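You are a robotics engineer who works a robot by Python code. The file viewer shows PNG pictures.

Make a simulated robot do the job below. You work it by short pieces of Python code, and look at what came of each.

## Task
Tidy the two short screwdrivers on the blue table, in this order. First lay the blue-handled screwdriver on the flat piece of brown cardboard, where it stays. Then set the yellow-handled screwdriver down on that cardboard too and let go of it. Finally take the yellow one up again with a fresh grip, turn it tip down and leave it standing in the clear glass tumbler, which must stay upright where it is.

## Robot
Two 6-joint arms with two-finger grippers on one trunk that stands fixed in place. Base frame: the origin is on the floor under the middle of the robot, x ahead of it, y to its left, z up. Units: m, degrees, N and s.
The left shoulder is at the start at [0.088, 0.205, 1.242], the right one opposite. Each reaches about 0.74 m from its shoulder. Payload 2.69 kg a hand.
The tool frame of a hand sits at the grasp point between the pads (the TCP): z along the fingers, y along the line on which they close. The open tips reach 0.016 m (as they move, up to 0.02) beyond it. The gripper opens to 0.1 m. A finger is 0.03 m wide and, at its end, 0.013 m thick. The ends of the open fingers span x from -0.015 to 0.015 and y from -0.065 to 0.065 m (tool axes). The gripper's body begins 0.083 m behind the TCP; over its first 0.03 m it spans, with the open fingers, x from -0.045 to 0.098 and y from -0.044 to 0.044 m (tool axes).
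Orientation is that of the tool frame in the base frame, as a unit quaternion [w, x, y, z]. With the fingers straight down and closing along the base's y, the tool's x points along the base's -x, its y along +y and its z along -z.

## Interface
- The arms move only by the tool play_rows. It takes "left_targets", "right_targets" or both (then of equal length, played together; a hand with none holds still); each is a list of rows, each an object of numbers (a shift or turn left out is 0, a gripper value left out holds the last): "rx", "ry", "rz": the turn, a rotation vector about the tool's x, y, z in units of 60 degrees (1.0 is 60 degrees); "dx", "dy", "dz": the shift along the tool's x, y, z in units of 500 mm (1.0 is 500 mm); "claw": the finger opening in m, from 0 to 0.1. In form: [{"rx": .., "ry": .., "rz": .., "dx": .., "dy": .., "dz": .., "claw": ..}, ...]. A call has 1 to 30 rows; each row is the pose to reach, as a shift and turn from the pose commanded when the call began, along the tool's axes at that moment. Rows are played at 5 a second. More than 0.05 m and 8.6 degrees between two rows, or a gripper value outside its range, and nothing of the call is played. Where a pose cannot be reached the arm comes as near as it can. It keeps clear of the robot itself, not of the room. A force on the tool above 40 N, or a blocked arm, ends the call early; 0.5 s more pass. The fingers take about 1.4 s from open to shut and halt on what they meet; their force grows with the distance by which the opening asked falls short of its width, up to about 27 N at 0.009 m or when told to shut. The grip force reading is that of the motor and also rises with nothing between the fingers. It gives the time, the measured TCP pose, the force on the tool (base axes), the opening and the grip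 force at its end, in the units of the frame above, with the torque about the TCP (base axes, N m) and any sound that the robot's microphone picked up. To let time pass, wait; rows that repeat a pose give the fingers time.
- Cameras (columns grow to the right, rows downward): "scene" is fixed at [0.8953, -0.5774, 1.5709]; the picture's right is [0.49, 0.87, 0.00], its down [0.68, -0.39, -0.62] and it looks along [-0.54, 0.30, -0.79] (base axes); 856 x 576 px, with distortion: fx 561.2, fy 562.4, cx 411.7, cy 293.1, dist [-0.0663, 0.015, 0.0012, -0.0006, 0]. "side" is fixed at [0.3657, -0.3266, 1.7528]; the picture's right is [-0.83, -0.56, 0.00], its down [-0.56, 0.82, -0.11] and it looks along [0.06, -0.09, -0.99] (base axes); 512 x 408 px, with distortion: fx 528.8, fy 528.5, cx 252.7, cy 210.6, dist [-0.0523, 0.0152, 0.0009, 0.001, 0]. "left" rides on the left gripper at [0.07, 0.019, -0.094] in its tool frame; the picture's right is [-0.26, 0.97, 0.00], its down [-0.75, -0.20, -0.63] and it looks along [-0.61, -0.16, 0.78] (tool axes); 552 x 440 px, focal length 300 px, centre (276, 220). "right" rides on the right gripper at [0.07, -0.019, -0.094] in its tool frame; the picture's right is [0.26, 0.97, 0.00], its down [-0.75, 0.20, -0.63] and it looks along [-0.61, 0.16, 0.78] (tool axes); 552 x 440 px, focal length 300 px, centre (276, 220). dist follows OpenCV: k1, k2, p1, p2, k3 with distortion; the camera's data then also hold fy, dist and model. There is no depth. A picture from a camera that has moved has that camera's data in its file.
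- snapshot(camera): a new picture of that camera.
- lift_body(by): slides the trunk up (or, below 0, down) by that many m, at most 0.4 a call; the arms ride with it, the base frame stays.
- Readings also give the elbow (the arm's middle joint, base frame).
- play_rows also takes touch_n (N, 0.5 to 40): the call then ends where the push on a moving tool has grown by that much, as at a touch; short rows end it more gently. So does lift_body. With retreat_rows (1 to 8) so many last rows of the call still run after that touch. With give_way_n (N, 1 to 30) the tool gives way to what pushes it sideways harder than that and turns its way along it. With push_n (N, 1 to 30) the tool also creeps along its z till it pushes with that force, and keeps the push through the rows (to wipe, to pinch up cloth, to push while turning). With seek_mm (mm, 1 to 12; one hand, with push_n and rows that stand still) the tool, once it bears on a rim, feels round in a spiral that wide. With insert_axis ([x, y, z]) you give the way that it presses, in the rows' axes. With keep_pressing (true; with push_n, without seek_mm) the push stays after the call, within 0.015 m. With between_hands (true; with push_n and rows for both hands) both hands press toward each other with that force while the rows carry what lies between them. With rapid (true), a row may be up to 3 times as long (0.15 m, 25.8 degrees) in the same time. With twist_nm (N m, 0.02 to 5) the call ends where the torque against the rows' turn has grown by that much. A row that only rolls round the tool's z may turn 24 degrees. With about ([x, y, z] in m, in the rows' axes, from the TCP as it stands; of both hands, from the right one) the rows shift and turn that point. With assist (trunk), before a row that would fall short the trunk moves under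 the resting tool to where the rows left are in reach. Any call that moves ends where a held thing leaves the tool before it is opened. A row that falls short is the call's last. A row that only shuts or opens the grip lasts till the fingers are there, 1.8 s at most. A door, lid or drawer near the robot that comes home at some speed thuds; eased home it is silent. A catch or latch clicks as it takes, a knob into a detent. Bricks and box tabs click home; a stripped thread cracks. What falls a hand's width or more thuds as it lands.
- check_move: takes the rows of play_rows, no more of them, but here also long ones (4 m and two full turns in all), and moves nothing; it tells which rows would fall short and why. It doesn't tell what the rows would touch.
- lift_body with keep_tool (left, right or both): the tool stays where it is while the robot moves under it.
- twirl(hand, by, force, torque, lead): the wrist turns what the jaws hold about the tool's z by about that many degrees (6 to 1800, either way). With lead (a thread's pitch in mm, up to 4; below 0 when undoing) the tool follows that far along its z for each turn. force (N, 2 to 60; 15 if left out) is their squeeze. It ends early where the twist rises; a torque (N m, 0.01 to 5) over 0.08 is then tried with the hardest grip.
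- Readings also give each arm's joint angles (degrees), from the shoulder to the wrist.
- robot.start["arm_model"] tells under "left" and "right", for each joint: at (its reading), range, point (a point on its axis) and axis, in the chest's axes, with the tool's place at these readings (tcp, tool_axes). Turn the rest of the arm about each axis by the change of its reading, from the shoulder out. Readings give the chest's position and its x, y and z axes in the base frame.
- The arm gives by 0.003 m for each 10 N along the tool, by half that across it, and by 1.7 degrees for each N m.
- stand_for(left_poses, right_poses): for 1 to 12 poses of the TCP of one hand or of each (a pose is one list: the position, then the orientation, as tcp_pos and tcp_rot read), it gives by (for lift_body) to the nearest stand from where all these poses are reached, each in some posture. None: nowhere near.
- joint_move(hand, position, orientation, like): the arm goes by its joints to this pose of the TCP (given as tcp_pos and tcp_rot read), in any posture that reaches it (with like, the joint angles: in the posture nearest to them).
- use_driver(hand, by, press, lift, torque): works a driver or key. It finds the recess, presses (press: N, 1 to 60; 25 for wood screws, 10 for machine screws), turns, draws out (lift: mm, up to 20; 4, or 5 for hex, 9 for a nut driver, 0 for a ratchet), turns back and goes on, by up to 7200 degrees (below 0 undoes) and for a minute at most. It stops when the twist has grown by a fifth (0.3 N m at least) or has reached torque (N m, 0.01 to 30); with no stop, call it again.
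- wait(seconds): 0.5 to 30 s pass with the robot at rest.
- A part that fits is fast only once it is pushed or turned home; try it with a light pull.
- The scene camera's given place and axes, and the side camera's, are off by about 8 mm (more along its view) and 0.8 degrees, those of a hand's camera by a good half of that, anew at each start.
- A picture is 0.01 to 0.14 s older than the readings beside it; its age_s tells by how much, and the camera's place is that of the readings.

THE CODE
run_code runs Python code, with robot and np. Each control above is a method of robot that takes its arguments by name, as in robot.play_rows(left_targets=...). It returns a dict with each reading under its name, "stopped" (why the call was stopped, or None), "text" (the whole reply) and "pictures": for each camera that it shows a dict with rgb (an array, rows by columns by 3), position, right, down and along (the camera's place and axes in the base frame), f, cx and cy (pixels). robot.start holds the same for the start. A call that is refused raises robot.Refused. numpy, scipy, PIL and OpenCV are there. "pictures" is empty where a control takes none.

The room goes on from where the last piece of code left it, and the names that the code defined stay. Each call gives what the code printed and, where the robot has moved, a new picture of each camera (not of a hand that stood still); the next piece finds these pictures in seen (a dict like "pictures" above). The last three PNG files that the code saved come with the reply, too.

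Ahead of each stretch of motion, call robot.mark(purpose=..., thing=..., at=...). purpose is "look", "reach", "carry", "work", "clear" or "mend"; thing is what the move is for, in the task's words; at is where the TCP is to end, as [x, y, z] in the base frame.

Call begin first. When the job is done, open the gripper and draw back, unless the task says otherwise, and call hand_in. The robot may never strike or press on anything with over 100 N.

Request:
begin()

```text
The code runs in /workdir/runs/start0.
t: 0.0
left_tcp_pos: [0.524, -0.0632, 1.1621]
left_tcp_rot: [0.0, -0.001, 1.0, -0.001]
left_wrist_force: [-0.1, -0.2, -0.7]
left_ft_torque: [0.01, -0.01, 0.0]
left_gripper_width: 0.1005
left_grip_force: 0.0
left_joint angles: [106.5, -2.0, 0.0, 11.2, -157.0, 109.5, -152.1]
left_elbow: [0.3426, 0.0843, 1.3136]
right_tcp_pos: [0.2547, -0.2832, 1.1612]
right_tcp_rot: [0.0, 0.0, 1.0, 0.0]
right_wrist_force: [0.0, -0.3, -0.4]
right_ft_torque: [0.01, 0.01, 0.03]
right_gripper_width: 0.1001
right_grip_force: 0.1
right_joint angles: [13.4, 126.3, 0.0, 127.6, -52.6, 79.5, -146.2]
right_elbow: [0.0788, -0.4431, 1.3937]
trunk travel left (down, up): [-0.777, 0.163]
chest position: [0.0007, -0.0003, 1.2192]
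chest axes: [[1.0, 0.0004, -0.0001], [-0.0004, 1.0, 0.0002], [0.0001, -0.0002, 1.0]]
at 0 s; pictures: scene, right, left, side
```

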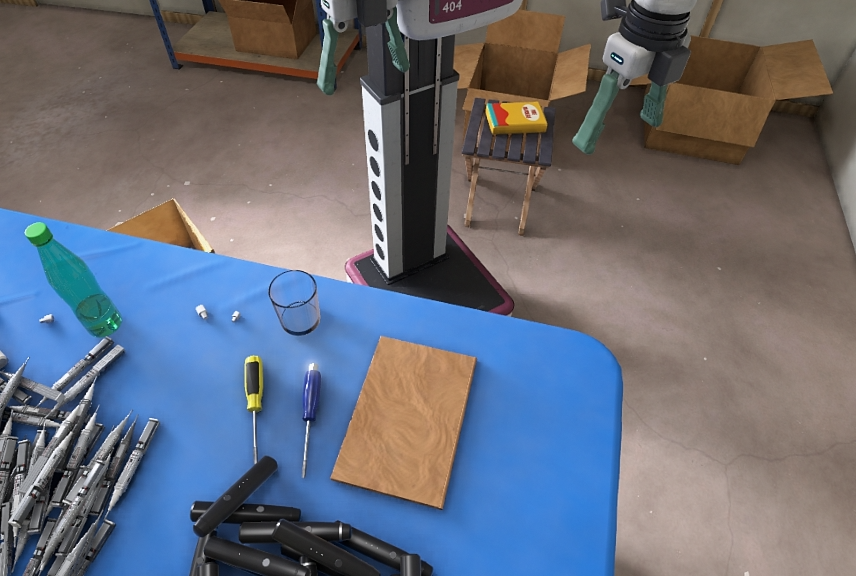

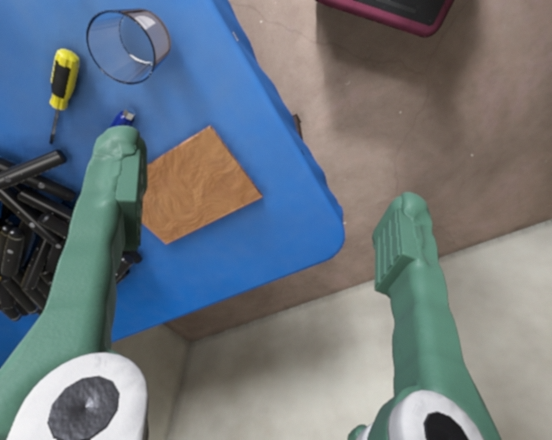

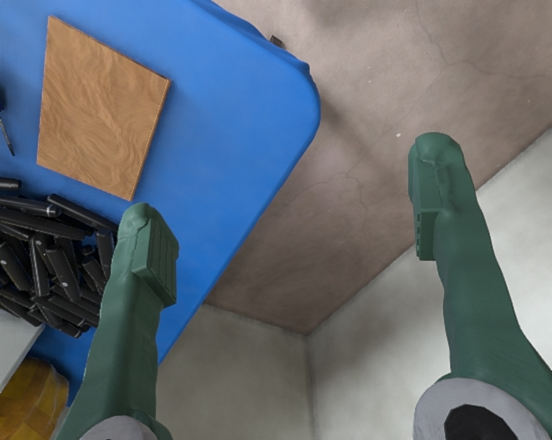

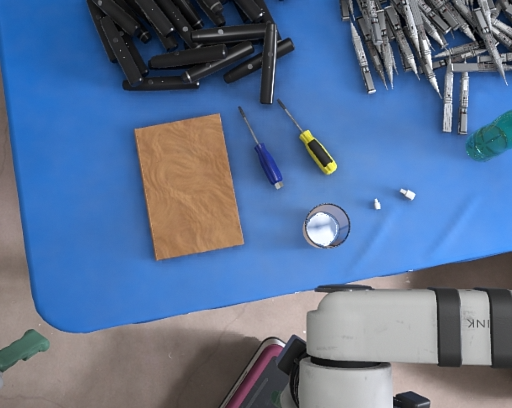

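```python
import cv2, json
from PIL import Image
S=robot.start
print(S.keys())
for k,p in S['pictures'].items():
    print(k,{a:(b if a!='rgb' else b.shape) for a,b in p.items()})
print(json.dumps(S['arm_model'],default=str))
def crop(p,box,s,name):
    im=Image.fromarray(p['rgb']).crop(box)
    im=im.resize((im.width*s,im.height*s),Image.BICUBIC); im.save(name)
crop(S['pictures']['scene'],(220,250,500,530),4,'a.png')
crop(S['pictures']['side'],(120,80,380,280),4,'b.png')
crop(S['pictures']['right'],(20,0,280,260),4,'c.png')
```

```text
dict_keys(['stopped', 'text', 't', 'left_tcp_pos', 'left_tcp_rot', 'left_wrist_force', 'left_ft_torque', 'left_gripper_width', 'left_grip_force', 'left_joint angles', 'left_elbow', 'right_tcp_pos', 'right_tcp_rot', 'right_wrist_force', 'right_ft_torque', 'right_gripper_width', 'right_grip_force', 'right_joint angles', 'right_elbow', 'trunk travel left (down, up)', 'chest position', 'chest axes', 'pictures', 'arm_model'])
scene {'position': array([ 0.8953, -0.5774,  1.5709]), 'right': array([0.4949, 0.8689, 0.    ]), 'down': array([ 0.6848, -0.39  , -0.6156]), 'along': array([-0.535 ,  0.3047, -0.788 ]), 'f': 561.2, 'cx': 411.7, 'cy': 293.1, 'fy': 562.4, 'dist': array([-0.0663,  0.015 ,  0.0012, -0.0006,  0.    ]), 'model': 'radial', 'age_s': 0.084, 'rgb': (576, 856, 3)}
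right {'position': array([ 0.1844, -0.3012,  1.2569]), 'right': array([-2.589e-01,  9.659e-01,  5.000e-04]), 'down': array([0.7506, 0.2009, 0.6295]), 'along': array([ 0.6079,  0.1634, -0.777 ]), 'f': 300.2, 'cx': 276.0, 'cy': 220.0, 'age_s': 0.027, 'rgb': (440, 552, 3)}
left {'position': array([ 0.4517, -0.0454,  1.2577]), 'right': array([2.559e-01, 9.667e-01, 1.000e-04]), 'down': array([ 0.7508, -0.199 ,  0.6299]), 'along': array([ 0.6089, -0.1611, -0.7767]), 'f': 300.2, 'cx': 276.0, 'cy': 220.0, 'age_s': 0.046, 'rgb': (440, 552, 3)}
side {'position': array([ 0.3657, -0.3266,  1.7528]), 'right': array([-0.8272, -0.5619,  0.    ]), 'down': array([-0.5585,  0.8221, -0.1106]), 'along': array([ 0.0621, -0.0915, -0.9939]), 'f': 528.8, 'cx': 252.7, 'cy': 210.6, 'fy': 528.5, 'dist': array([-0.0523,  0.0152,  0.0009,  0.001 ,  0.    ]), 'model': 'radial', 'age_s': 0.054, 'rgb': (408, 512, 3)}
{"left": {"at": [106.53, -2.0, 0.0, 11.19, -156.99, 109.5, -152.05], "range": [[-66.0, 170.0], [-23.0, 147.0], [0.0, 0.0], [2.0, 144.0], [-164.0, 164.0], [-115.0, 115.0], [-172.0, 172.0]], "point": [[0.0698, 0.1482, 0.0], [0.088, 0.2053, 0.0233], [0.1661, 0.1713, 0.0371], [0.3406, 0.0843, 0.0945], [0.4159, 0.0566, 0.0958], [0.5225, -0.0642, 0.1494], [0.5226, -0.0642, 0.0944]], "axis": [[0.0, -0.9554, -0.2953], [-0.2847, -0.2831, 0.9159], [0.0, 0.0, 0.0], [-0.3151, -0.8747, -0.3683], [-0.8329, 0.4409, -0.3345], [0.4679, 0.8838, -0.0001], [-0.0006, 0.0004, 1.0]], "slides": [false, false, false, false, false, false, false], "tcp": [0.5227, -0.0643, -0.0556], "tool_axes": [[-1.0, -0.0009, -0.0005], [-0.0009, 1.0, -0.0004], [0.0006, -0.0004, -1.0]]}, "right": {"at": [13.41, 126.35, 0.0, 127.62, -52.58, 79.52, -146.18], "range": [[-66.0, 170.0], [-23.0, 147.0], [0.0, 0.0], [2.0, 144.0], [-164.0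, 164.0], [-115.0, 115.0], [-172.0, 172.0]], "point": [[0.0698, -0.1478, 0.0001], [0.0742, -0.2119, 0.0006], [0.0677, -0.2816, 0.051], [0.0791, -0.4424, 0.1748], [0.1553, -0.4176, 0.1776], [0.2544, -0.2827, 0.1486], [0.2544, -0.2827, 0.0936]], "axis": [[0.0, -0.9553, 0.2957], [-0.9727, -0.0686, -0.2216], [0.0, 0.0, 0.0], [-0.2191, 0.5852, 0.7807], [0.8169, 0.5475, -0.1812], [-0.5569, 0.8306, -0.0007], [0.001, -0.0002, -1.0]], "slides": [false, false, false, false, false, false, false], "tcp": [0.2546, -0.2828, -0.0564], "tool_axes": [[-1.0, -0.0004, -0.001], [-0.0004, 1.0, -0.0002], [0.001, -0.0002, -1.0]]}}
at 0 s; pictures: a.png, b.png, c.png
```

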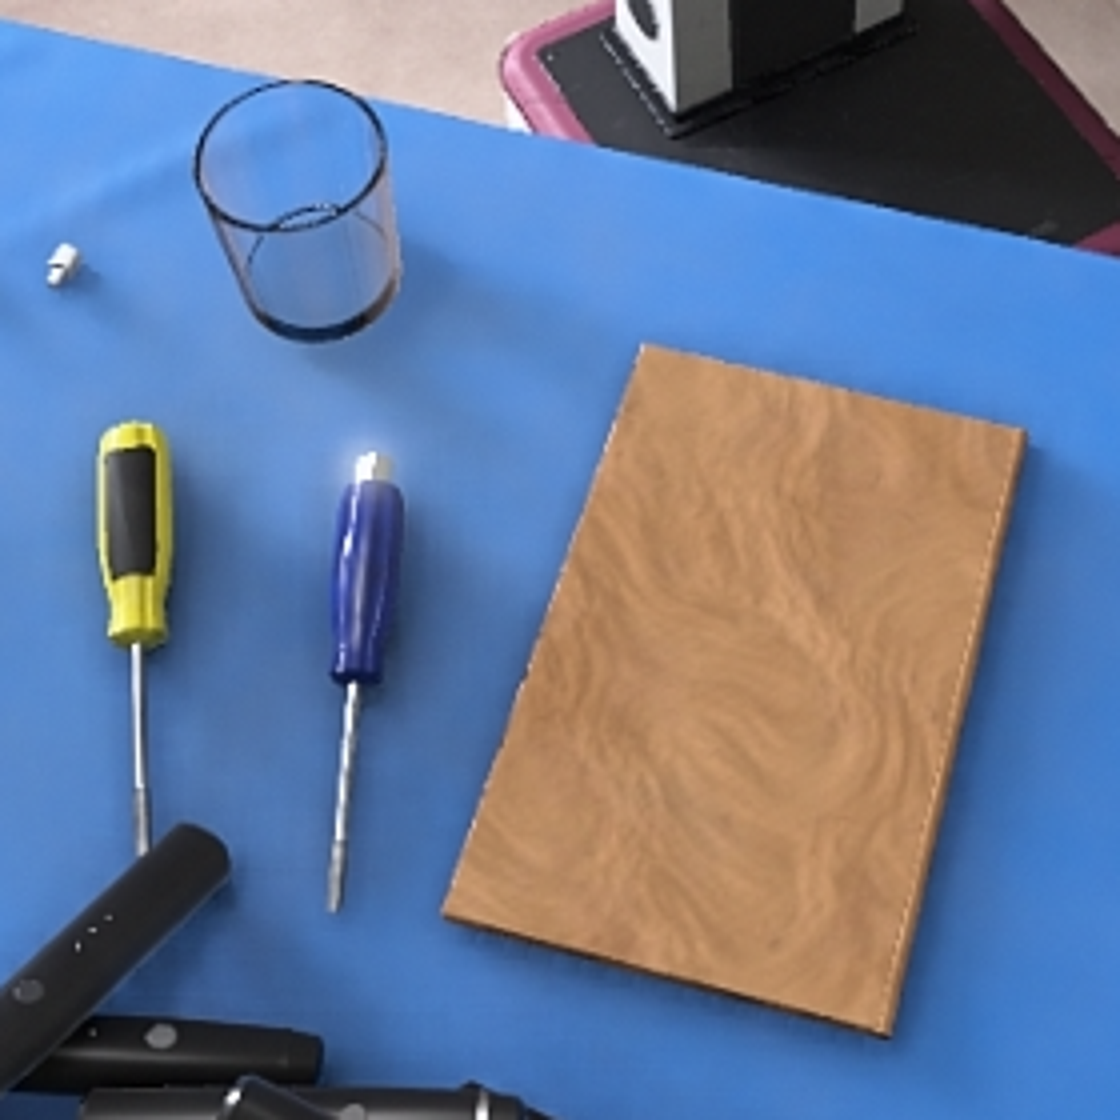

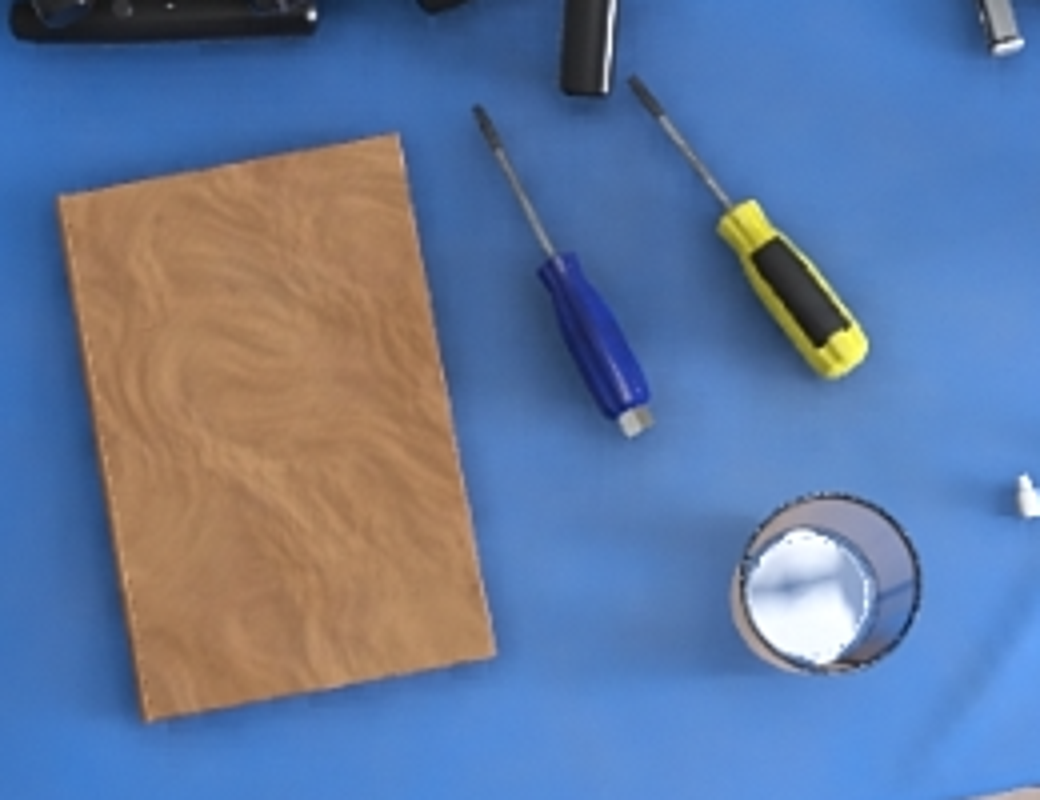

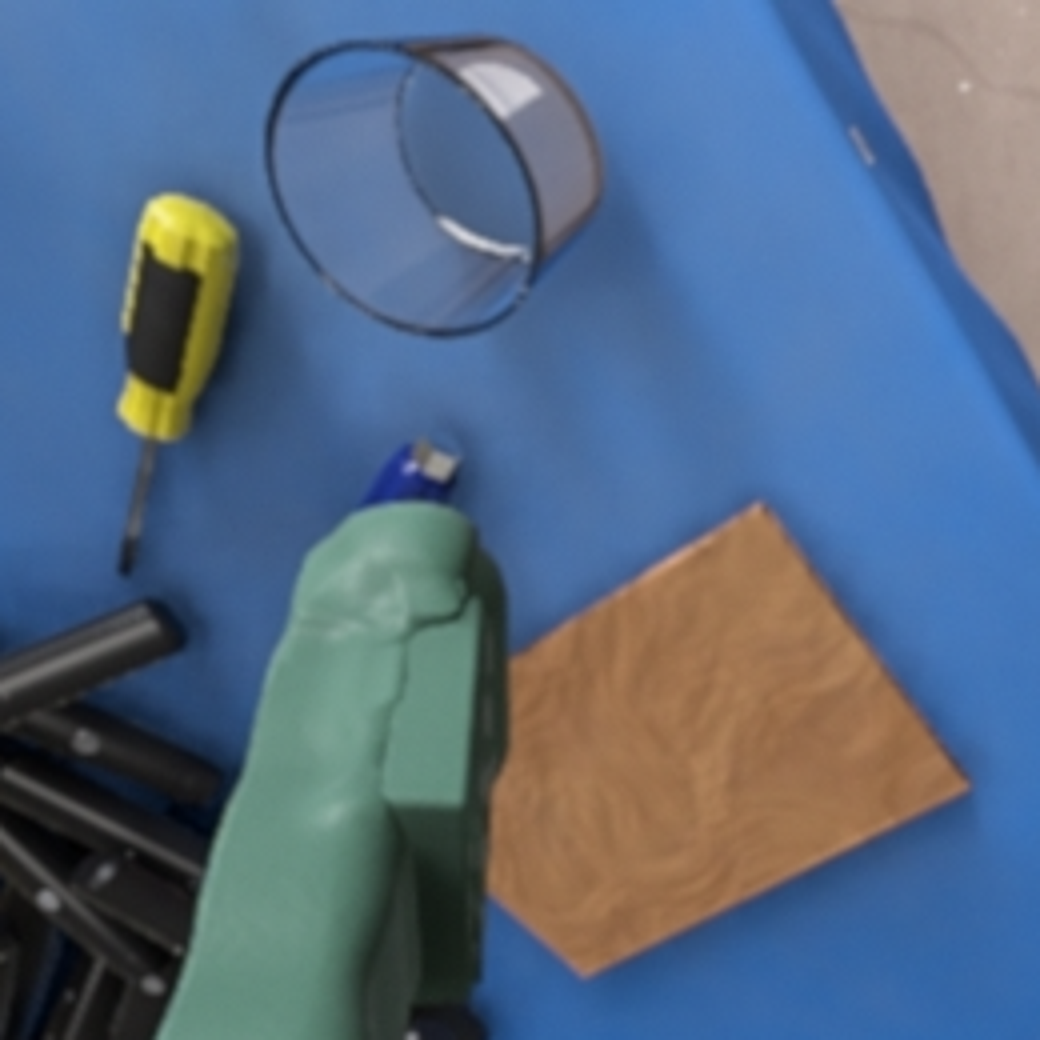

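```python
from scipy.spatial.transform import Rotation as Rot
from scipy.optimize import least_squares
def camR(p):
    R=np.array([p['right'],p['down'],p['along']],float)
    u,_,v=np.linalg.svd(R); return u@v
def KD(p):
    return np.array([[p['f'],0,p['cx']],[0,p.get('fy',p['f']),p['cy']],[0,0,1.]]), np.array(p.get('dist',np.zeros(5)),float)
def proj(p,X,d=np.zeros(6)):
    X=np.atleast_2d(X).astype(float)
    R=Rot.from_rotvec(d[3:]).as_matrix()@camR(p)
    Xc=(X-p['position'])@R.T-d[:3]
    K,D=KD(p)
    return cv2.projectPoints(Xc,np.zeros(3),np.zeros(3),K,D)[0].reshape(-1,2)
def ray(p,uv,d=np.zeros(6)):
    K,D=KD(p)
    n=cv2.undistortPoints(np.array([[uv]],float),K,D).ravel()
    R=Rot.from_rotvec(d[3:]).as_matrix()@camR(p)
    v=R.T@np.array([n[0],n[1],1]); 
    return p['position']+R.T@d[:3], v/np.linalg.norm(v)
def onz(p,uv,z,d=np.zeros(6)):
    o,v=ray(p,uv,d); return o+v*(z-o[2])/v[2]
def tri(rs):
    A=sum(np.eye(3)-np.outer(v,v) for o,v in rs); b=sum((np.eye(3)-np.outer(v,v))@o for o,v in rs)
    return np.linalg.solve(A,b)
P0=S['pictures']
def c(o,s): return lambda u,v:(o[0]+u/s-0.5,o[1]+v/s-0.5)
sc=c((220,250),4); sd=c((120,80),4); rt=c((20,0),4)
obs={
'A':{'scene':sc(642,345),'side':sd(495,655),'right':rt(762,503),'left':(49,16)},
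'B':{'scene':sc(1026,430),'side':sd(146,720),'right':rt(970,787),'left':(171,80)},
'C':{'scene':sc(890,1033),'side':sd(60,197),'right':rt(586,976),'left':(131,200)},
'D':{'scene':sc(443,912),'side':sd(399,133),'left':(37,163)},
'btip':{'scene':sc(333,911),'side':sd(477,104),'left':(13.5,156)},
'bneck':{'scene':sc(354,680),'side':sd(555,260)},
'bend':{'scene':sc(375,455),'side':sd(641,433),'right':rt(440,460)},
'ytip':{'side':sd(632,76),'right':rt(124,574)},
'yneck':{'scene':sc(137,642),'side':sd(732,210),'right':rt(152,432)},
'yend':{'scene':sc(134,425),'side':sd(850,368),'right':rt(190,208)},
'rim':{'scene':sc(291,154),'side':sd(830,583),'right':rt(404,188)},
}
X0={k:tri([ray(P0[cn],uv) for cn,uv in o.items()]) for k,o in obs.items()}
for k in X0: print(k,X0[k].round(4),{cn:(proj(P0[cn],X0[k])[0]-uv).round(1) for cn,uv in obs[k].items()})
cams=['scene','side','right','left']
def ba(obs,pics,camof,pxs=0.7):
    keys=list(obs)
    X0={k:tri([ray(pics[cn],uv) for cn,uv in o.items()]) for k,o in obs.items()}
    def f(x):
        ds={cn:x[6*i:6*i+6] for i,cn in enumerate(cams)}
        r=[]
        for i,k in enumerate(keys):
            X=x[24+3*i:27+3*i]
            for cn,uv in obs[k].items():
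                r+=list((proj(pics[cn],X,ds[camof(cn)])[0]-uv)/pxs)
        for cn in cams:
            s=1 if cn in('scene','side') else .55
            r+=list(ds[cn][:3]/(0.005*s))+list(ds[cn][3:]/(np.radians(.5)*s))
        return np.array(r)
    x=np.concatenate([np.zeros(24)]+[X0[k] for k in keys])
    res=least_squares(f,x,x_scale=0.01)
    cov=np.linalg.inv(res.jac.T@res.jac); sdv=np.sqrt(np.diag(cov))
    X={k:res.x[24+3*i:27+3*i] for i,k in enumerate(keys)}
    ds={cn:res.x[6*i:6*i+6] for i,cn in enumerate(cams)}
    for i,k in enumerate(keys): print(k,X[k].round(4),sdv[24+3*i:27+3*i].round(4),{cn:(proj(pics[cn],X[k],ds[camof(cn)])[0]-uv).round(1).tolist() for cn,uv in obs[k].items()})
    for cn in cams: print(cn,(ds[cn][:3]*1000).round(1),np.degrees(ds[cn][3:]).round(2))
    return X,ds
X,ds=ba(obs,P0,lambda n:n)
```

```text
A [ 0.406  -0.3579  0.7619] {'scene': array([1.8, 2.4]), 'side': array([1. , 0.1]), 'right': array([-0.2,  2.6]), 'left': array([-4.2, -5.5])}
B [ 0.5241 -0.2381  0.7613] {'scene': array([1.9, 2.9]), 'side': array([0.1, 1.3]), 'right': array([0.4, 1.6]), 'left': array([-4.3, -3.4])}
C [ 0.7065 -0.4189  0.7628] {'scene': array([0.9, 2.7]), 'side': array([-1.2,  0.5]), 'right': array([0.3, 1.7]), 'left': array([-3.2, -3.1])}
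D [ 0.5897 -0.5366  0.7676] {'scene': array([1.7, 1.5]), 'side': array([-1.6, -0.4]), 'left': array([-3.7, -2.3])}
btip [ 0.5679 -0.5711  0.7633] {'scene': array([1.8, 1.4]), 'side': array([-1.5, -0.8]), 'left': array([-3.8, -2.5])}
bneck [ 0.4887 -0.5284  0.7716] {'scene': array([ 0.9, -0. ]), 'side': array([ 0.6, -0.4])}
bend [ 0.4078 -0.4813  0.7828] {'scene': array([1.5, 0. ]), 'side': array([ 1. , -0.5]), 'right': array([-0.2, -0. ])}
ytip [ 0.5113 -0.6287  0.7544] {'side': array([ 0.5, -0.2]), 'right': array([0.6, 0.4])}
yneck [ 0.4321 -0.5963  0.7707] {'scene': array([1. , 0.2]), 'side': array([ 1. , -0.3]), 'right': array([0. , 0.3])}
yend [ 0.3421 -0.5634  0.7777] {'scene': array([0.9, 0.3]), 'side': array([ 2.1, -0.2]), 'right': array([1.3, 2. ])}
rim [ 0.2982 -0.463   0.8464] {'scene': array([0.8, 0.6]), 'side': array([2.7, 0.3]), 'right': array([1.1, 3. ])}
A [ 0.4066 -0.3567  0.7621] [0.0025 0.0028 0.0051] {'scene': [0.1, -0.0], 'side': [0.3, -0.1], 'right': [-0.4, 0.4], 'left': [0.3, -0.4]}
B [ 0.5246 -0.2366  0.7604] [0.0027 0.0026 0.0052] {'scene': [0.3, 0.4], 'side': [-0.2, 0.3], 'right': [0.6, -0.3], 'left': [-0.7, 0.3]}
C [ 0.7075 -0.4178  0.762 ] [0.0033 0.003  0.0051] {'scene': [-0.1, 0.0], 'side': [-0.1, -0.1], 'right': [0.1, 0.1], 'left': [-0.1, -0.2]}
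D [ 0.5896 -0.5368  0.7641] [0.003  0.0034 0.0052] {'scene': [-0.2, -0.1], 'side': [-0.0, 0.1], 'left': [0.2, 0.1]}
btip [ 0.5678 -0.5715  0.76  ] [0.003  0.0036 0.0052] {'scene': [-0.1, -0.1], 'side': [-0.0, -0.1], 'left': [0.1, 0.0]}
bneck [ 0.4912 -0.5278  0.7673] [0.0029 0.0034 0.0056] {'scene': [0.1, -0.0], 'side': [0.1, -0.1]}
bend [ 0.4113 -0.4801  0.7813] [0.0026 0.0031 0.0051] {'scene': [0.8, -0.4], 'side': [-0.8, -0.7], 'right': [-0.5, -0.9]}
ytip [ 0.5146 -0.6273  0.755 ] [0.0033 0.0043 0.0065] {'side': [-0.2, 0.1], 'right': [-0.1, -0.1]}
yneck [ 0.4358 -0.5952  0.7697] [0.0028 0.0037 0.0052] {'scene': [0.4, 0.0], 'side': [-0.4, 0.0], 'right': [-0.5, -0.3]}
yend [ 0.345  -0.5629  0.7761] [0.0027 0.0036 0.0053] {'scene': [-0.5, 0.0], 'side': [0.6, 0.2], 'right': [0.4, 0.5]}
rim [ 0.3004 -0.4624  0.8441] [0.0025 0.003  0.0048] {'scene': [-0.8, 0.2], 'side': [0.7, 0.4], 'right': [0.4, 0.6]}
scene [ 0.4  1.1 -0.8] [ 0.18 -0.24 -0.17]
side [ 1.3  0.6 -6.4] [-0.01  0.09  0.57]
right [0.8 2.2 2.6] [ 0.16 -0.01 -0.  ]
left [-2.4 -2.6 -0.5] [-0.24  0.13 -0.09]
at 0 s; pictures: none, as the robot has not moved
```

```python
AM=S['arm_model']['right']
CH0=np.array(S['chest position'])
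def fk(q,dz=0,AM=AM,full=False):
    R=np.eye(3);t=np.zeros(3);pts=[]
    for i in range(7):
        a=np.array(AM['axis'][i]);p=np.array(AM['point'][i])
        pts.append(R@p+t+CH0+[0,0,dz])
        if np.linalg.norm(a)<.5: continue
        Ri=Rot.from_rotvec(a/np.linalg.norm(a)*np.radians(q[i]-AM['at'][i])).as_matrix()
        t=t+R@(p-Ri@p);R=R@Ri
    pos=R@np.array(AM['tcp'])+t+CH0+[0,0,dz]; Rt=R@np.array(AM['tool_axes']).T
    return (pos,Rt,pts) if full else (pos,Rt)
idx=[0,1,3,4,5,6]
lo=np.array([AM['range'][i][0] for i in idx]);hi=np.array([AM['range'][i][1] for i in idx])
def ik(pos,R,q0,dz=0):
    def f(x):
        q=np.zeros(7);q[idx]=x;p,Rt=fk(q,dz)
        return np.concatenate([(p-pos)*1000,np.degrees(Rot.from_matrix(R.T@Rt).as_rotvec())*2])
    r=least_squares(f,np.clip(np.array(q0)[idx],lo+.1,hi-.1),bounds=(lo,hi),max_nfev=60)
    q=np.zeros(7);q[idx]=r.x
    return q,np.linalg.norm(r.fun)
def margin(q): return min((q[idx]-lo).min(),(hi-q[idx]).min())
RD=np.diag([-1.,1,-1])
def Rh(yaw,tilt=0): # tool -x heads along yaw; tilt>0: fingers lean toward the heading
    return Rot.from_euler('z',yaw,degrees=True).as_matrix()@Rot.from_euler('y',-tilt,degrees=True).as_matrix()@RD
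q0=np.array(S['right_joint angles'])
print(Rh(0,30)[:,2])
print('bottle base',onz(P0['scene'],(103,320),.76,ds['scene']),onz(P0['side'],(482,146),.76,ds['side']))
o,v=ray(P0['scene'],(37,231),ds['scene']); 
for z in (.9,.95,.97,1.0): print(z,onz(P0['scene'],(37,231),z,ds['scene']))
print('black end',tri([ray(P0['scene'],(270,462),ds['scene']),ray(P0['side'],(266,102),ds['side'])]))
for dz in (0,-.1,-.15,-.2,-.25):
    print('dz',dz)
    for nm,p,R in [('blue',[.458,-.508,.772],Rh(-30)),('blueup',[.458,-.508,.86],Rh(-30)),('bplace',[.555,-.333,.778],Rh(-45)),('yel',[.395,-.581,.772],Rh(-21)),('yplace',[.502,-.386,.778],Rh(-45)),('yre',[.502,-.386,.778],Rh(-45,30))]:
        q,e=ik(np.array(p),R,q0,dz); print('  ',nm,q.round(0),round(e,1),round(margin(q)),fk(q,dz,full=True)[2][3].round(2))
```

```text
[ 0.5        0.        -0.8660254]
bottle base [ 0.12850704 -0.77281238  0.76      ] [ 0.13367439 -0.77584906  0.76      ]
0.9 [ 0.0111857  -0.80370999  0.9       ]
0.95 [ 0.07718505 -0.78686515  0.95      ]
0.97 [ 0.10358479 -0.78012722  0.97      ]
1.0 [ 0.1431844  -0.77002031  1.        ]
black end [ 0.52666736 -0.60472973  0.76916213]
dz 0
   blue [  30.   44.    0.   33. -144.   70. -172.] 21.8 0 [ 0.23 -0.4   1.06]
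   blueup [  30.   52.    0.   45. -136.   86. -172.] 10.5 0 [ 0.22 -0.43  1.09]
   bplace [  54.   27.    0.    6. -154.   62. -155.] 8.6 4 [ 0.33 -0.3   1.1 ]
   yel [  16.   52.    0.   46. -141.   66. -172.] 43.3 0 [ 0.17 -0.43  1.06]
   yplace [  39.   34.    0.   30. -149.   76. -155.] 0.0 15 [ 0.28 -0.35  1.06]
   yre [  18.   31.    0.   71. -164.   68. -138.] 10.8 0 [ 0.19 -0.36  1.  ]
dz -0.1
   blue [  31.   53.    0.   46. -135.   88. -172.] 9.3 0 [ 0.22 -0.43  0.99]
   blueup [  36.   61.    0.   52. -131.  101. -172.] 3.3 0 [ 0.23 -0.45  1.03]
   bplace [  50.   32.    0.   38. -153.   93. -147.] 0.0 11 [ 0.31 -0.33  1.  ]
   yel [  14.   64.    0.   58. -127.   80. -172.] 32.8 0 [ 0.15 -0.47  1.  ]
   yplace [  37.   41.    0.   55. -144.   98. -146.] 0.0 17 [ 0.26 -0.38  0.97]
   yre [  21.   37.    0.   90. -164.   90. -133.] 1.4 0 [ 0.2  -0.38  0.92]
dz -0.15
   blue [  33.   58.    0.   50. -132.   96. -172.] 5.3 0 [ 0.22 -0.44  0.97]
   blueup [  40.   64.    0.   53. -130.  108. -172.] 2.1 0 [ 0.23 -0.45  1.01]
   bplace [  51.   35.    0.   46. -152.  102. -144.] 0.0 12 [ 0.32 -0.34  0.96]
   yel [  15.   69.    0.   61. -121.   86. -172.] 29.3 0 [ 0.15 -0.48  0.98]
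   yplace [  39.   44.    0.   61. -141.  106. -144.] 0.0 9 [ 0.27 -0.39  0.94]
   yre [  24.   41.    0.   95. -160.   98. -131.] 0.0 4 [ 0.21 -0.39  0.89]
dz -0.2
   blue [  36.   61.    0.   52. -130.  103. -172.] 2.9 0 [ 0.23 -0.45  0.94]
   blueup [ -56.  147.    0.   68.  -20.   49. -172.] 28.4 0 [ 0.22 -0.4   1.17]
   bplace [  54.   37.    0.   51. -150.  109. -143.] 0.0 6 [ 0.32 -0.34  0.93]
   yel [  17.   75.    0.   63. -116.   91. -172.] 27.3 0 [ 0.15 -0.49  0.96]
   yplace [  43.   47.    0.   64. -139.  113. -142.] 0.0 2 [ 0.27 -0.4   0.91]
   yre [  29.   46.    0.   98. -155.  106. -130.] 0.0 9 [ 0.23 -0.4   0.86]
dz -0.25
   blue [ -60.  147.    0.   73.  -19.   39. -172.] 32.8 0 [ 0.23 -0.4   1.11]
   blueup [ -51.  147.    0.   62.  -22.   60. -172.] 26.2 0 [ 0.22 -0.39  1.13]
   bplace [ -45.  147.    0.  103.    6.   14. -172.] 97.6 0 [ 0.21 -0.39  1.15]
   yel [  20.   80.    0.   63. -112.   96. -172.] 26.7 0 [ 0.15 -0.49  0.94]
   yplace [ -51.  147.    0.   93.   -0.   25. -172.] 51.1 0 [ 0.22 -0.39  1.13]
   yre [ -50.  147.    0.  105.   -9.   -5. -172.] 41.3 0 [ 0.21 -0.39  1.13]
at 0 s; pictures: none, as the robot has not moved
```

```python
import time
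AX=[np.array(a)/max(np.linalg.norm(a),1e-9) for a in AM['axis']];PT=[np.array(p) for p in AM['point']]
KK=[np.array([[0,-a[2],a[1]],[a[2],0,-a[0]],[-a[1],a[0],0]]) for a in AX]
T0=np.array(AM['tcp']);RT0=np.array(AM['tool_axes']).T;I3=np.eye(3)
def fkJ(q,dz=0):
    R=I3;t=CH0+np.array([0,0,dz]);ps=[];as_=[]
    for i in idx:
        ps.append(R@PT[i]+t);as_.append(R@AX[i])
        th=np.radians(q[i]-AM['at'][i]);Ri=I3+np.sin(th)*KK[i]+(1-np.cos(th))*KK[i]@KK[i]
        t=t+R@(PT[i]-Ri@PT[i]);R=R@Ri
    p=R@T0+t;as_=np.array(as_);ps=np.array(ps)
    return p,R@RT0,np.vstack([np.cross(as_,p-ps).T,as_.T*.2]),ps
def ik2(pos,R,q0,dz=0,n=60):
    q=np.array(q0,float)
    for _ in range(n):
        p,Rt,J,ps=fkJ(q,dz)
        e=np.concatenate([pos-p,cv2.Rodrigues(R@Rt.T)[0].ravel()*.2])
        en=np.linalg.norm(e)
        if en<1e-4:break
        d=np.degrees(J.T@np.linalg.solve(J@J.T+(1e-5+.05*en*en)*np.eye(6),e))
        d*=min(1,25/np.abs(d).max())
        q[idx]=np.clip(q[idx]+d,lo,hi)
    return q,en*1000
rng=np.random.default_rng(0)
def allik(pos,R,dz=0,n=30):
    out=[]
    for _ in range(n):
        q=np.zeros(7);q[idx]=rng.uniform(lo,hi)
        q,e=ik2(np.array(pos),R,q,dz,40)
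        if e<.5 and not any(np.abs(q-o).max()<3 for o in out): out.append(q)
    return sorted(out,key=lambda q:q[4])
t=time.time()
for dz in (0,-.1,-.2):
    print('dz',dz)
    for nm,p,yw in [('blue',[.458,-.508,.772],-30),('bplace',[.555,-.333,.778],-45),('yel',[.395,-.581,.772],-21),('yplace',[.502,-.386,.778],-45)]:
        for fl in (0,180):
            print('  ',nm,fl,[(q[idx].round(0).astype(int).tolist(),round(margin(q))) for q in allik(p,Rh(yw+fl),dz)])
print(time.time()-t)
```

```text
dz 0
   blue 0 []
   blue 180 []
   bplace 0 []
   bplace 180 []
   yel 0 []
   yel 180 []
   yplace 0 [([39, 34, 30, -149, 77, -155], 15), ([37, 22, 47, 21, -85, 40], 30)]
   yplace 180 [([39, 34, 30, -149, 76, 25], 15), ([37, 22, 47, 21, -85, -140], 30)]
dz -0.1
   blue 0 [([31, 43, 61, 39, -99, 20], 16)]
   blue 180 [([34, 53, 38, -135, 88, 0], 27), ([31, 43, 61, 39, -99, -160], 12)]
   bplace 0 [([50, 32, 38, -153, 93, -147], 11), ([48, 20, 52, 19, -101, 47], 14)]
   bplace 180 [([50, 32, 38, -153, 93, 33], 11), ([48, 20, 52, 19, -101, -133], 14)]
   yel 0 [([27, 62, 32, -126, 84, 160], 12), ([23, 54, 60, 50, -94, 4], 21)]
   yel 180 [([27, 62, 32, -126, 84, -20], 30)]
   yplace 0 [([37, 41, 55, -144, 98, -146], 17), ([35, 28, 72, 27, -108, 47], 7)]
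   yplace 180 [([37, 41, 55, -144, 98, 34], 17), ([35, 28, 72, 27, -108, -133], 7)]
dz -0.2
   blue 0 [([35, 52, 75, 49, -113, 28], 2)]
   blue 180 [([38, 61, 50, -131, 103, 6], 12), ([35, 52, 74, 49, -113, -152], 2)]
   bplace 0 [([54, 37, 51, -150, 109, -143], 6)]
   bplace 180 [([54, 37, 51, -150, 109, 37], 6)]
   yel 0 [([28, 71, 45, -120, 97, 166], 6), ([23, 66, 73, 62, -105, 12], 10)]
   yel 180 [([28, 71, 44, -120, 97, -14], 18), ([23, 66, 73, 62, -105, -168], 4)]
   yplace 0 [([43, 47, 64, -139, 113, -142], 2)]
   yplace 180 [([43, 47, 64, -139, 113, 38], 2)]
5.351601600646973
at 0 s; pictures: none, as the robot has not moved
```

```python
qb=np.array([34,53,0,38,-135,88,0.])
def show(q,e): return f"{q[idx].round(0).astype(int).tolist()} e{e:.0f} m{margin(q):.0f}"
def RF(psi,tilt=0): # flipped: tool +x toward heading psi, fingers lean toward heading
    return Rh(psi+180,-tilt)
for dz in (-.05,-.1,-.15):
    print('dz',dz)
    for nm,p,yw in [('blue',[.458,-.508,.772],-30),('yel',[.395,-.581,.772],-21),('yp',[.502,-.386,.778],-45),('yp',[.495,-.39,.778],-35),('ypfar',[.555,-.333,.778],-45),('ypfar',[.55,-.34,.778],-35)]:
        print('  ',nm,yw,[ (t,show(*ik2(np.array(p),RF(yw,t),qb,dz))) for t in (15,30,45)])
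g=np.array([.3004,-.4624,.90])
for dz in (0,-.1):
    print('glass dz',dz)
    for psi in range(-180,181,30):
        print('  ',psi,[(t,show(*ik2(g,RF(psi,t),qb,dz))) for t in (-60,-45,-20)])
```

```text
dz -0.05
   blue -30 [(15, '[19, 51, 54, -134, 70, 9] e0 m30'), (30, '[8, 51, 69, -138, 56, 20] e0 m26'), (45, '[1, 50, 78, -152, 42, 32] e0 m12')]
   yel -21 [(15, '[11, 59, 45, -115, 63, -16] e0 m43'), (30, '[-2, 60, 58, -109, 43, -12] e0 m55'), (45, '[-10, 57, 62, -102, 22, -18] e0 m56')]
   yp -45 [(15, '[26, 36, 68, -155, 86, 40] e0 m9'), (30, '[19, 33, 83, -164, 81, 46] e26 m0'), (45, '[12, 28, 95, -164, 76, 50] e106 m0')]
   yp -35 [(15, '[24, 38, 70, -151, 84, 30] e0 m13'), (30, '[15, 36, 85, -162, 76, 37] e0 m2'), (45, '[8, 32, 95, -164, 67, 43] e63 m0')]
   ypfar -45 [(15, '[38, 27, 55, -164, 83, 41] e3 m0'), (30, '[29, 24, 73, -164, 82, 46] e72 m0'), (45, '[21, 20, 88, -164, 78, 48] e144 m0')]
   ypfar -35 [(15, '[35, 29, 58, -160, 82, 30] e0 m4'), (30, '[26, 26, 75, -164, 77, 36] e38 m0'), (45, '[18, 23, 87, -164, 70, 41] e103 m0')]
dz -0.1
   blue -30 [(15, '[19, 56, 62, -130, 78, 13] e0 m34'), (30, '[8, 58, 77, -135, 63, 24] e0 m29'), (45, '[0, 57, 87, -148, 50, 37] e0 m16')]
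   yel -21 [(15, '[8, 66, 54, -112, 68, -10] e0 m47'), (30, '[-5, 68, 66, -106, 47, -4] e0 m58'), (45, '[-15, 67, 72, -106, 25, -2] e0 m51')]
   yp -45 [(15, '[28, 40, 76, -152, 95, 42] e0 m12'), (30, '[21, 37, 90, -164, 90, 47] e6 m0'), (45, '[14, 32, 102, -164, 85, 50] e87 m0')]
   yp -35 [(15, '[26, 42, 77, -147, 92, 33] e0 m17'), (30, '[17, 41, 92, -158, 85, 39] e0 m6'), (45, '[10, 37, 102, -164, 76, 44] e43 m0')]
   ypfar -45 [(15, '[39, 30, 64, -162, 93, 42] e0 m2'), (30, '[31, 26, 81, -164, 91, 46] e59 m0'), (45, '[23, 22, 96, -164, 88, 47] e132 m0')]
   ypfar -35 [(15, '[37, 32, 66, -158, 92, 32] e0 m6'), (30, '[28, 30, 83, -164, 86, 37] e23 m0'), (45, '[20, 26, 95, -164, 79, 40] e89 m0')]
dz -0.15
   blue -30 [(15, '[21, 61, 67, -126, 84, 16] e0 m31'), (30, '[9, 65, 83, -129, 68, 28] e0 m35'), (45, '[0, 65, 93, -143, 55, 42] e0 m21')]
   yel -21 [(15, '[7, 72, 60, -107, 73, -6] e0 m42'), (30, '[-8, 77, 72, -100, 48, 1] e0 m58'), (45, '[-19, 78, 79, -104, 25, 9] e0 m47')]
   yp -45 [(15, '[31, 44, 80, -148, 102, 44] e0 m13'), (30, '[24, 41, 95, -160, 98, 49] e0 m4'), (45, '[17, 37, 107, -164, 94, 50] e64 m0')]
   yp -35 [(15, '[29, 46, 82, -143, 100, 35] e0 m15'), (30, '[21, 46, 97, -153, 93, 42] e0 m11'), (45, '[13, 42, 108, -164, 85, 46] e16 m0')]
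   ypfar -45 [(15, '[42, 33, 69, -160, 102, 43] e0 m4'), (30, '[34, 29, 86, -164, 100, 46] e44 m0'), (45, '[27, 25, 101, -164, 96, 45] e118 m0')]
   ypfar -35 [(15, '[39, 35, 71, -155, 100, 33] e0 m9'), (30, '[31, 33, 88, -164, 95, 38] e6 m0'), (45, '[23, 30, 101, -164, 88, 40] e72 m0')]
glass dz 0
   -180 [(-60, '[-46, 51, 111, -8, -3, 55] e24 m20'), (-45, '[-49, 80, 103, -82, 1, 157] e0 m15'), (-20, '[-34, 90, 101, -95, 38, 172] e38 m0')]
   -150 [(-60, '[-38, 62, 84, -24, 42, 64] e0 m28'), (-45, '[-41, 72, 90, -38, 33, 84] e0 m25'), (-20, '[-32, 85, 93, -77, 45, 132] e0 m34')]
   -120 [(-60, '[-13, 61, 50, -47, 87, 59] e0 m28'), (-45, '[-20, 68, 66, -53, 73, 70] e0 m42'), (-20, '[-21, 78, 83, -77, 65, 98] e0 m45')]
   -90 [(-60, '[29, 59, 2, -100, 115, 18] e42 m0'), (-45, '[4, 63, 42, -79, 105, 47] e0 m10'), (-20, '[-9, 73, 74, -85, 84, 69] e0 m31')]
   -60 [(-60, '[42, 58, 2, -133, 115, -3] e65 m0'), (-45, '[23, 59, 28, -112, 115, 17] e28 m0'), (-20, '[1, 68, 70, -98, 99, 42] e0 m16')]
   -30 [(-60, '[44, 52, 9, -157, 115, -20] e85 m0'), (-45, '[30, 55, 34, -136, 115, -6] e65 m0'), (-20, '[7, 65, 72, -110, 108, 17] e0 m7')]
   0 [(-60, '[41, 44, 29, -164, 115, -36] e109 m0'), (-45, '[28, 51, 56, -152, 115, -26] e104 m0'), (-20, '[9, 63, 79, -121, 113, -8] e0 m2')]
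   30 [(-60, '[27, 40, 79, -164, 115, -54] e207 m0'), (-45, '[21, 47, 83, -164, 115, -48] e131 m0'), (-20, '[7, 62, 89, -128, 114, -31] e0 m1')]
   60 [(-60, '[11, 38, 117, -164, 115, -77] e224 m0'), (-45, '[10, 45, 107, -164, 115, -68] e119 m0'), (-20, '[2, 64, 100, -132, 109, -54] e0 m6')]
   90 [(-60, '[-6, 41, 133, -164, 115, -96] e173 m0'), (-45, '[-3, 49, 122, -164, 115, -85] e55 m0'), (-20, '[-5, 69, 108, -131, 97, -76] e0 m18')]
   120 [(-60, '[-22, 52, 138, -164, 95, -98] e133 m0'), (-45, '[-18, 63, 129, -164, 91, -92] e11 m0'), (-20, '[-15, 78, 112, -126, 77, -99] e0 m32')]
   150 [(-60, '[-39, 72, 135, -164, 58, -89] e121 m0'), (-45, '[-35, 82, 127, -164, 52, -93] e5 m0'), (-20, '[-26, 87, 109, -117, 53, -129] e0 m35')]
   180 [(-60, '[-46, 51, 111, -8, -3, 55] e24 m20'), (-45, '[-49, 80, 103, -82, 1, 157] e0 m15'), (-20, '[-34, 90, 101, -95, 38, 172] e38 m0')]
glass dz -0.1
   -180 [(-60, '[-66, 138, 137, 119, 88, -20] e88 m0'), (-45, '[-60, 93, 122, -40, -25, 123] e58 m6'), (-20, '[-49, 126, 104, -69, 18, 172] e92 m0')]
   -150 [(-60, '[-64, 93, 108, 44, 38, 17] e82 m2'), (-45, '[-64, 100, 102, 21, 28, 47] e59 m2'), (-20, '[-51, 117, 96, -45, 27, 129] e58 m15')]
   -120 [(-60, '[-30, 80, 71, -24, 77, 63] e0 m36'), (-45, '[-50, 99, 84, -11, 58, 56] e9 m16'), (-20, '[-53, 117, 89, -27, 43, 80] e32 m13')]
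   -90 [(-60, '[9, 69, 37, -66, 115, 52] e32 m0'), (-45, '[-2, 77, 57, -62, 106, 59] e0 m9'), (-20, '[-20, 96, 82, -61, 78, 70] e0 m37')]
   -60 [(-60, '[53, 65, 2, -140, 115, -2] e126 m0'), (-45, '[22, 69, 43, -96, 115, 32] e80 m0'), (-20, '[1, 83, 77, -82, 103, 49] e0 m12')]
   -30 [(-60, '[63, 58, 2, -164, 115, -26] e129 m0'), (-45, '[34, 65, 46, -126, 115, 1] e146 m0'), (-20, '[10, 77, 78, -96, 115, 23] e2 m0')]
   0 [(-60, '[46, 52, 50, -164, 115, -41] e231 m0'), (-45, '[35, 61, 66, -143, 115, -23] e194 m0'), (-20, '[14, 75, 84, -106, 115, -2] e32 m0')]
   30 [(-60, '[35, 51, 103, -164, 115, -61] e318 m0'), (-45, '[30, 59, 94, -149, 115, -44] e222 m0'), (-20, '[13, 75, 94, -112, 115, -26] e31 m0')]
   60 [(-60, '[21, 52, 133, -164, 115, -79] e283 m0'), (-45, '[21, 61, 116, -151, 115, -62] e192 m0'), (-20, '[7, 80, 104, -113, 113, -48] e0 m2')]
   90 [(-60, '[6, 55, 143, -164, 115, -91] e172 m0'), (-45, '[8, 68, 129, -149, 115, -75] e86 m0'), (-20, '[-4, 92, 112, -108, 93, -69] e0 m22')]
   120 [(-60, '[-14, 75, 144, -164, 109, -84] e23 m0'), (-45, '[-13, 94, 137, -140, 91, -72] e0 m7'), (-20, '[-41, 135, 113, -92, 33, -83] e20 m12')]
   150 [(-60, '[-48, 117, 144, -164, 77, -45] e106 m0'), (-45, '[-53, 141, 144, -164, 63, -26] e47 m0'), (-20, '[-25, 106, 116, -101, 49, -123] e62 m28')]
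   180 [(-60, '[-66, 138, 137, 119, 88, -20] e88 m0'), (-45, '[-60, 93, 122, -40, -25, 123] e58 m6'), (-20, '[-49, 126, 104, -69, 18, 172] e92 m0')]
at 0 s; pictures: none, as the robot has not moved
```

```python
def quat(R):
    x,y,z,w=Rot.from_matrix(R).as_quat(); return [w,x,y,z]
def Rq(q): return Rot.from_quat([q[1],q[2],q[3],q[0]]).as_matrix()
dz=-.08
hov=np.array([.455,-.506,.87])
q1,e=ik2(hov,RF(-30),qb,dz);print(show(q1,e))
for s in np.linspace(0,1,11):
    p,R,J,ps=fkJ(q0+(q1-q0)*s,dz);print(round(s,1),p.round(3),R[:,2].round(2),'elbow',ps[2].round(2),'wrist',ps[4].round(2))
for nm,p,R in [('blue',[.455,-.506,.775],RF(-30)),('bplace',[.555,-.333,.78],RF(-42)),('bplaceup',[.555,-.333,.84],RF(-42)),('yel',[.395,-.581,.775],RF(-21)),('yelup',[.395,-.581,.86],RF(-21)),('yplace',[.495,-.40,.78],RF(-38)),('yre30',[.485,-.395,.78],RF(-38,30)),('yre30up',[.47,-.385,.82],RF(-38,30)),
  ('g',[.3,-.462,1.02],RF(-110,-60)),('g',[.3,-.462,.91],RF(-110,-60)),('g',[.3,-.462,1.02],RF(-120,-60)),('g',[.3,-.462,.91],RF(-120,-60)),('g',[.315,-.43,.89],RF(-120,-32)),('g',[.3,-.462,1.02],RF(-130,-60)),('g',[.3,-.462,.91],RF(-130,-60))]:
    for d in (dz,0,.06):
        q,e=ik2(np.array(p),R,qb,d);ps=fkJ(q,d)[3];print(nm,d,show(q,e),ps[2].round(2),ps[4].round(2))
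        if nm!='g':break
```

```text
[35, 60, 50, -131, 100, 6] e0 m15
0.0 [ 0.255 -0.283  1.083] [ 0.  0. -1.] elbow [ 0.08 -0.44  1.31] wrist [ 0.26 -0.28  1.29]
0.1 [ 0.301 -0.312  1.091] [ 0.14  0.01 -0.99] elbow [ 0.09 -0.46  1.29] wrist [ 0.27 -0.31  1.29]
0.2 [ 0.342 -0.344  1.097] [ 0.26  0.   -0.97] elbow [ 0.09 -0.47  1.26] wrist [ 0.29 -0.34  1.3 ]
0.3 [ 0.377 -0.38   1.098] [ 0.34 -0.01 -0.94] elbow [ 0.1  -0.49  1.23] wrist [ 0.31 -0.38  1.29]
0.4 [ 0.405 -0.417  1.091] [ 0.39 -0.03 -0.92] elbow [ 0.12 -0.49  1.2 ] wrist [ 0.33 -0.41  1.28]
0.5 [ 0.428 -0.452  1.075] [ 0.4  -0.06 -0.91] elbow [ 0.13 -0.49  1.17] wrist [ 0.35 -0.44  1.26]
0.6 [ 0.444 -0.483  1.048] [ 0.38 -0.07 -0.92] elbow [ 0.15 -0.49  1.15] wrist [ 0.37 -0.47  1.24]
0.7 [ 0.455 -0.505  1.012] [ 0.33 -0.08 -0.94] elbow [ 0.17 -0.49  1.12] wrist [ 0.39 -0.49  1.21]
0.8 [ 0.461 -0.518  0.968] [ 0.24 -0.06 -0.97] elbow [ 0.19 -0.48  1.09] wrist [ 0.41 -0.5   1.17]
0.9 [ 0.461 -0.518  0.92 ] [ 0.13 -0.04 -0.99] elbow [ 0.21 -0.46  1.07] wrist [ 0.43 -0.51  1.12]
1.0 [ 0.455 -0.506  0.87 ] [ 0. -0. -1.] elbow [ 0.23 -0.44  1.05] wrist [ 0.46 -0.51  1.07]
blue -0.08 [33, 52, 37, -136, 86, 0] e0 m28 [ 0.23 -0.42  1.02] [ 0.46 -0.51  0.98]
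bplace -0.08 [50, 31, 34, -154, 89, 29] e0 m10 [ 0.32 -0.32  1.02] [ 0.56 -0.33  0.99]
bplaceup -0.08 [51, 35, 45, -152, 101, 32] e0 m12 [ 0.32 -0.34  1.03] [ 0.56 -0.33  1.05]
yel -0.08 [28, 60, 28, -127, 81, -22] e0 m26 [ 0.2  -0.45  1.03] [ 0.4  -0.58  0.98]
yelup -0.08 [27, 68, 42, -122, 93, -15] e0 m22 [ 0.18 -0.47  1.07] [ 0.4  -0.58  1.06]
yplace -0.08 [35, 41, 52, -144, 94, 24] e0 m20 [ 0.26 -0.38  0.99] [ 0.5  -0.4   0.99]
yre30 -0.08 [15, 40, 92, -160, 83, 42] e0 m4 [ 0.17 -0.39  0.93] [ 0.4  -0.33  0.96]
yre30up -0.08 [15, 44, 101, -156, 92, 46] e0 m8 [ 0.17 -0.41  0.95] [ 0.39 -0.32  1.  ]
g -0.08 [-26, 91, 69, -19, 88, 66] e8 m27 [ 0.05 -0.5   1.14] [ 0.26 -0.62  1.1 ]
g 0 [-20, 79, 62, -33, 92, 64] e0 m23 [ 0.04 -0.49  1.16] [ 0.24 -0.63  1.12]
g 0.06 [-11, 68, 52, -46, 96, 61] e0 m19 [ 0.06 -0.48  1.17] [ 0.24 -0.63  1.12]
g -0.08 [-15, 73, 58, -40, 94, 63] e0 m21 [ 0.05 -0.49  1.05] [ 0.24 -0.63  1.01]
g 0 [-5, 61, 40, -56, 100, 54] e0 m15 [ 0.08 -0.46  1.08] [ 0.24 -0.63  1.01]
g 0.06 [8, 54, 14, -70, 105, 38] e0 m10 [ 0.13 -0.44  1.12] [ 0.24 -0.63  1.01]
g -0.08 [-52, 104, 81, 7, 73, 54] e56 m14 [ 0.06 -0.49  1.2 ] [ 0.24 -0.61  1.08]
g 0 [-37, 86, 75, -16, 75, 60] e0 m29 [ 0.02 -0.5   1.21] [ 0.21 -0.62  1.12]
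g 0.06 [-23, 71, 64, -35, 81, 64] e0 m34 [ 0.02 -0.48  1.19] [ 0.21 -0.62  1.12]
g -0.08 [-28, 77, 69, -27, 78, 63] e0 m37 [ 0.02 -0.49  1.08] [ 0.21 -0.62  1.01]
g 0 [-15, 62, 53, -45, 86, 60] e0 m29 [ 0.04 -0.47  1.09] [ 0.21 -0.62  1.01]
g 0.06 [-5, 54, 34, -55, 92, 51] e0 m23 [ 0.08 -0.44  1.11] [ 0.21 -0.62  1.01]
g -0.08 [-38, 96, 92, -40, 50, 83] e0 m28 [ 0.05 -0.5   1.17] [ 0.26 -0.52  1.06]
g 0 [-19, 70, 81, -71, 65, 91] e0 m47 [ 0.03 -0.48  1.12] [ 0.26 -0.52  1.06]
g 0.06 [-14, 59, 71, -80, 67, 85] e0 m48 [ 0.04 -0.46  1.13] [ 0.26 -0.52  1.06]
g -0.08 [-58, 104, 86, 16, 65, 51] e72 m8 [ 0.06 -0.49  1.2 ] [ 0.22 -0.6   1.06]
g 0 [-66, 106, 91, 28, 63, 31] e14 m0 [ 0.06 -0.49  1.29] [ 0.2  -0.6   1.12]
g 0.06 [-34, 74, 75, -24, 65, 63] e0 m32 [-0.01 -0.48  1.21] [ 0.19 -0.6   1.12]
g -0.08 [-43, 83, 82, -10, 61, 57] e0 m23 [-0.   -0.49  1.12] [ 0.19 -0.6   1.01]
g 0 [-25, 63, 65, -36, 71, 64] e0 m41 [ 0.   -0.47  1.1 ] [ 0.19 -0.6   1.01]
g 0.06 [-15, 54, 48, -46, 78, 58] e0 m37 [ 0.03 -0.44  1.11] [ 0.19 -0.6   1.01]
at 0 s; pictures: none, as the robot has not moved
```

```python
robot.mark(purpose="reach",thing="blue-handled screwdriver",at=[.458,-.508,.775])
r=robot.lift_body(by=-0.08);print(r['text'])
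r=robot.joint_move(hand='right',position=[.458,-.508,.86],orientation=quat(RF(-30.3)),like=q1.tolist());print(r['text'])
```

```text
t: 1.6
left_tcp_pos: [0.5222, -0.0643, 1.0827]
left_tcp_rot: [0.001, -0.001, 1.0, -0.001]
left_wrist_force: [-0.5, 0.2, 0.2]
left_ft_torque: [0.02, 0.02, 0.03]
left_gripper_width: 0.1005
left_grip_force: 0.0
left_joint angles: [106.5, -2.0, 0.0, 11.3, -157.0, 109.6, -152.0]
left_elbow: [0.3413, 0.084, 1.2347]
right_tcp_pos: [0.2555, -0.2839, 1.0819]
right_tcp_rot: [0.001, -0.001, 1.0, 0.0]
right_wrist_force: [0.8, 0.4, 0.6]
right_ft_torque: [-0.03, -0.01, -0.03]
right_gripper_width: 0.1001
right_grip_force: 0.1
right_joint angles: [13.3, 126.3, 0.0, 127.6, -52.7, 79.5, -146.2]
right_elbow: [0.0799, -0.4436, 1.3092]
trunk travel left (down, up): [-0.697, 0.243]
chest position: [-0.0011, -0.0002, 1.1395]
chest axes: [[1.0, -0.0001, 0.0004], [0.0001, 1.0, 0.0], [-0.0004, 0.0, 1.0]]
t: 4.8
left_tcp_pos: [0.5222, -0.0651, 1.0831]
left_tcp_rot: [0.0, -0.001, 1.0, -0.001]
left_wrist_force: [-0.5, -0.1, -0.4]
left_ft_torque: [0.03, 0.0, 0.01]
left_gripper_width: 0.1005
left_grip_force: 0.0
left_joint angles: [107.3, -1.9, 0.0, 9.8, -156.8, 108.9, -152.3]
left_elbow: [0.3415, 0.0828, 1.2369]
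right_tcp_pos: [0.4569, -0.5083, 0.86]
right_tcp_rot: [-0.001, 0.964, -0.264, 0.0]
right_wrist_force: [0.5, -0.3, 0.3]
right_ft_torque: [0.03, 0.01, 0.02]
right_gripper_width: 0.1001
right_grip_force: 0.1
right_joint angles: [35.7, 58.9, 0.0, 47.7, -131.8, 98.8, 5.4]
right_elbow: [0.2296, -0.438, 1.0468]
trunk travel left (down, up): [-0.697, 0.243]
chest position: [0.0003, 0.0002, 1.1378]
chest axes: [[1.0, 0.0001, -0.0001], [-0.0001, 1.0, 0.0003], [0.0001, -0.0003, 1.0]]
at 5 s; pictures: scene, right, left, side
```

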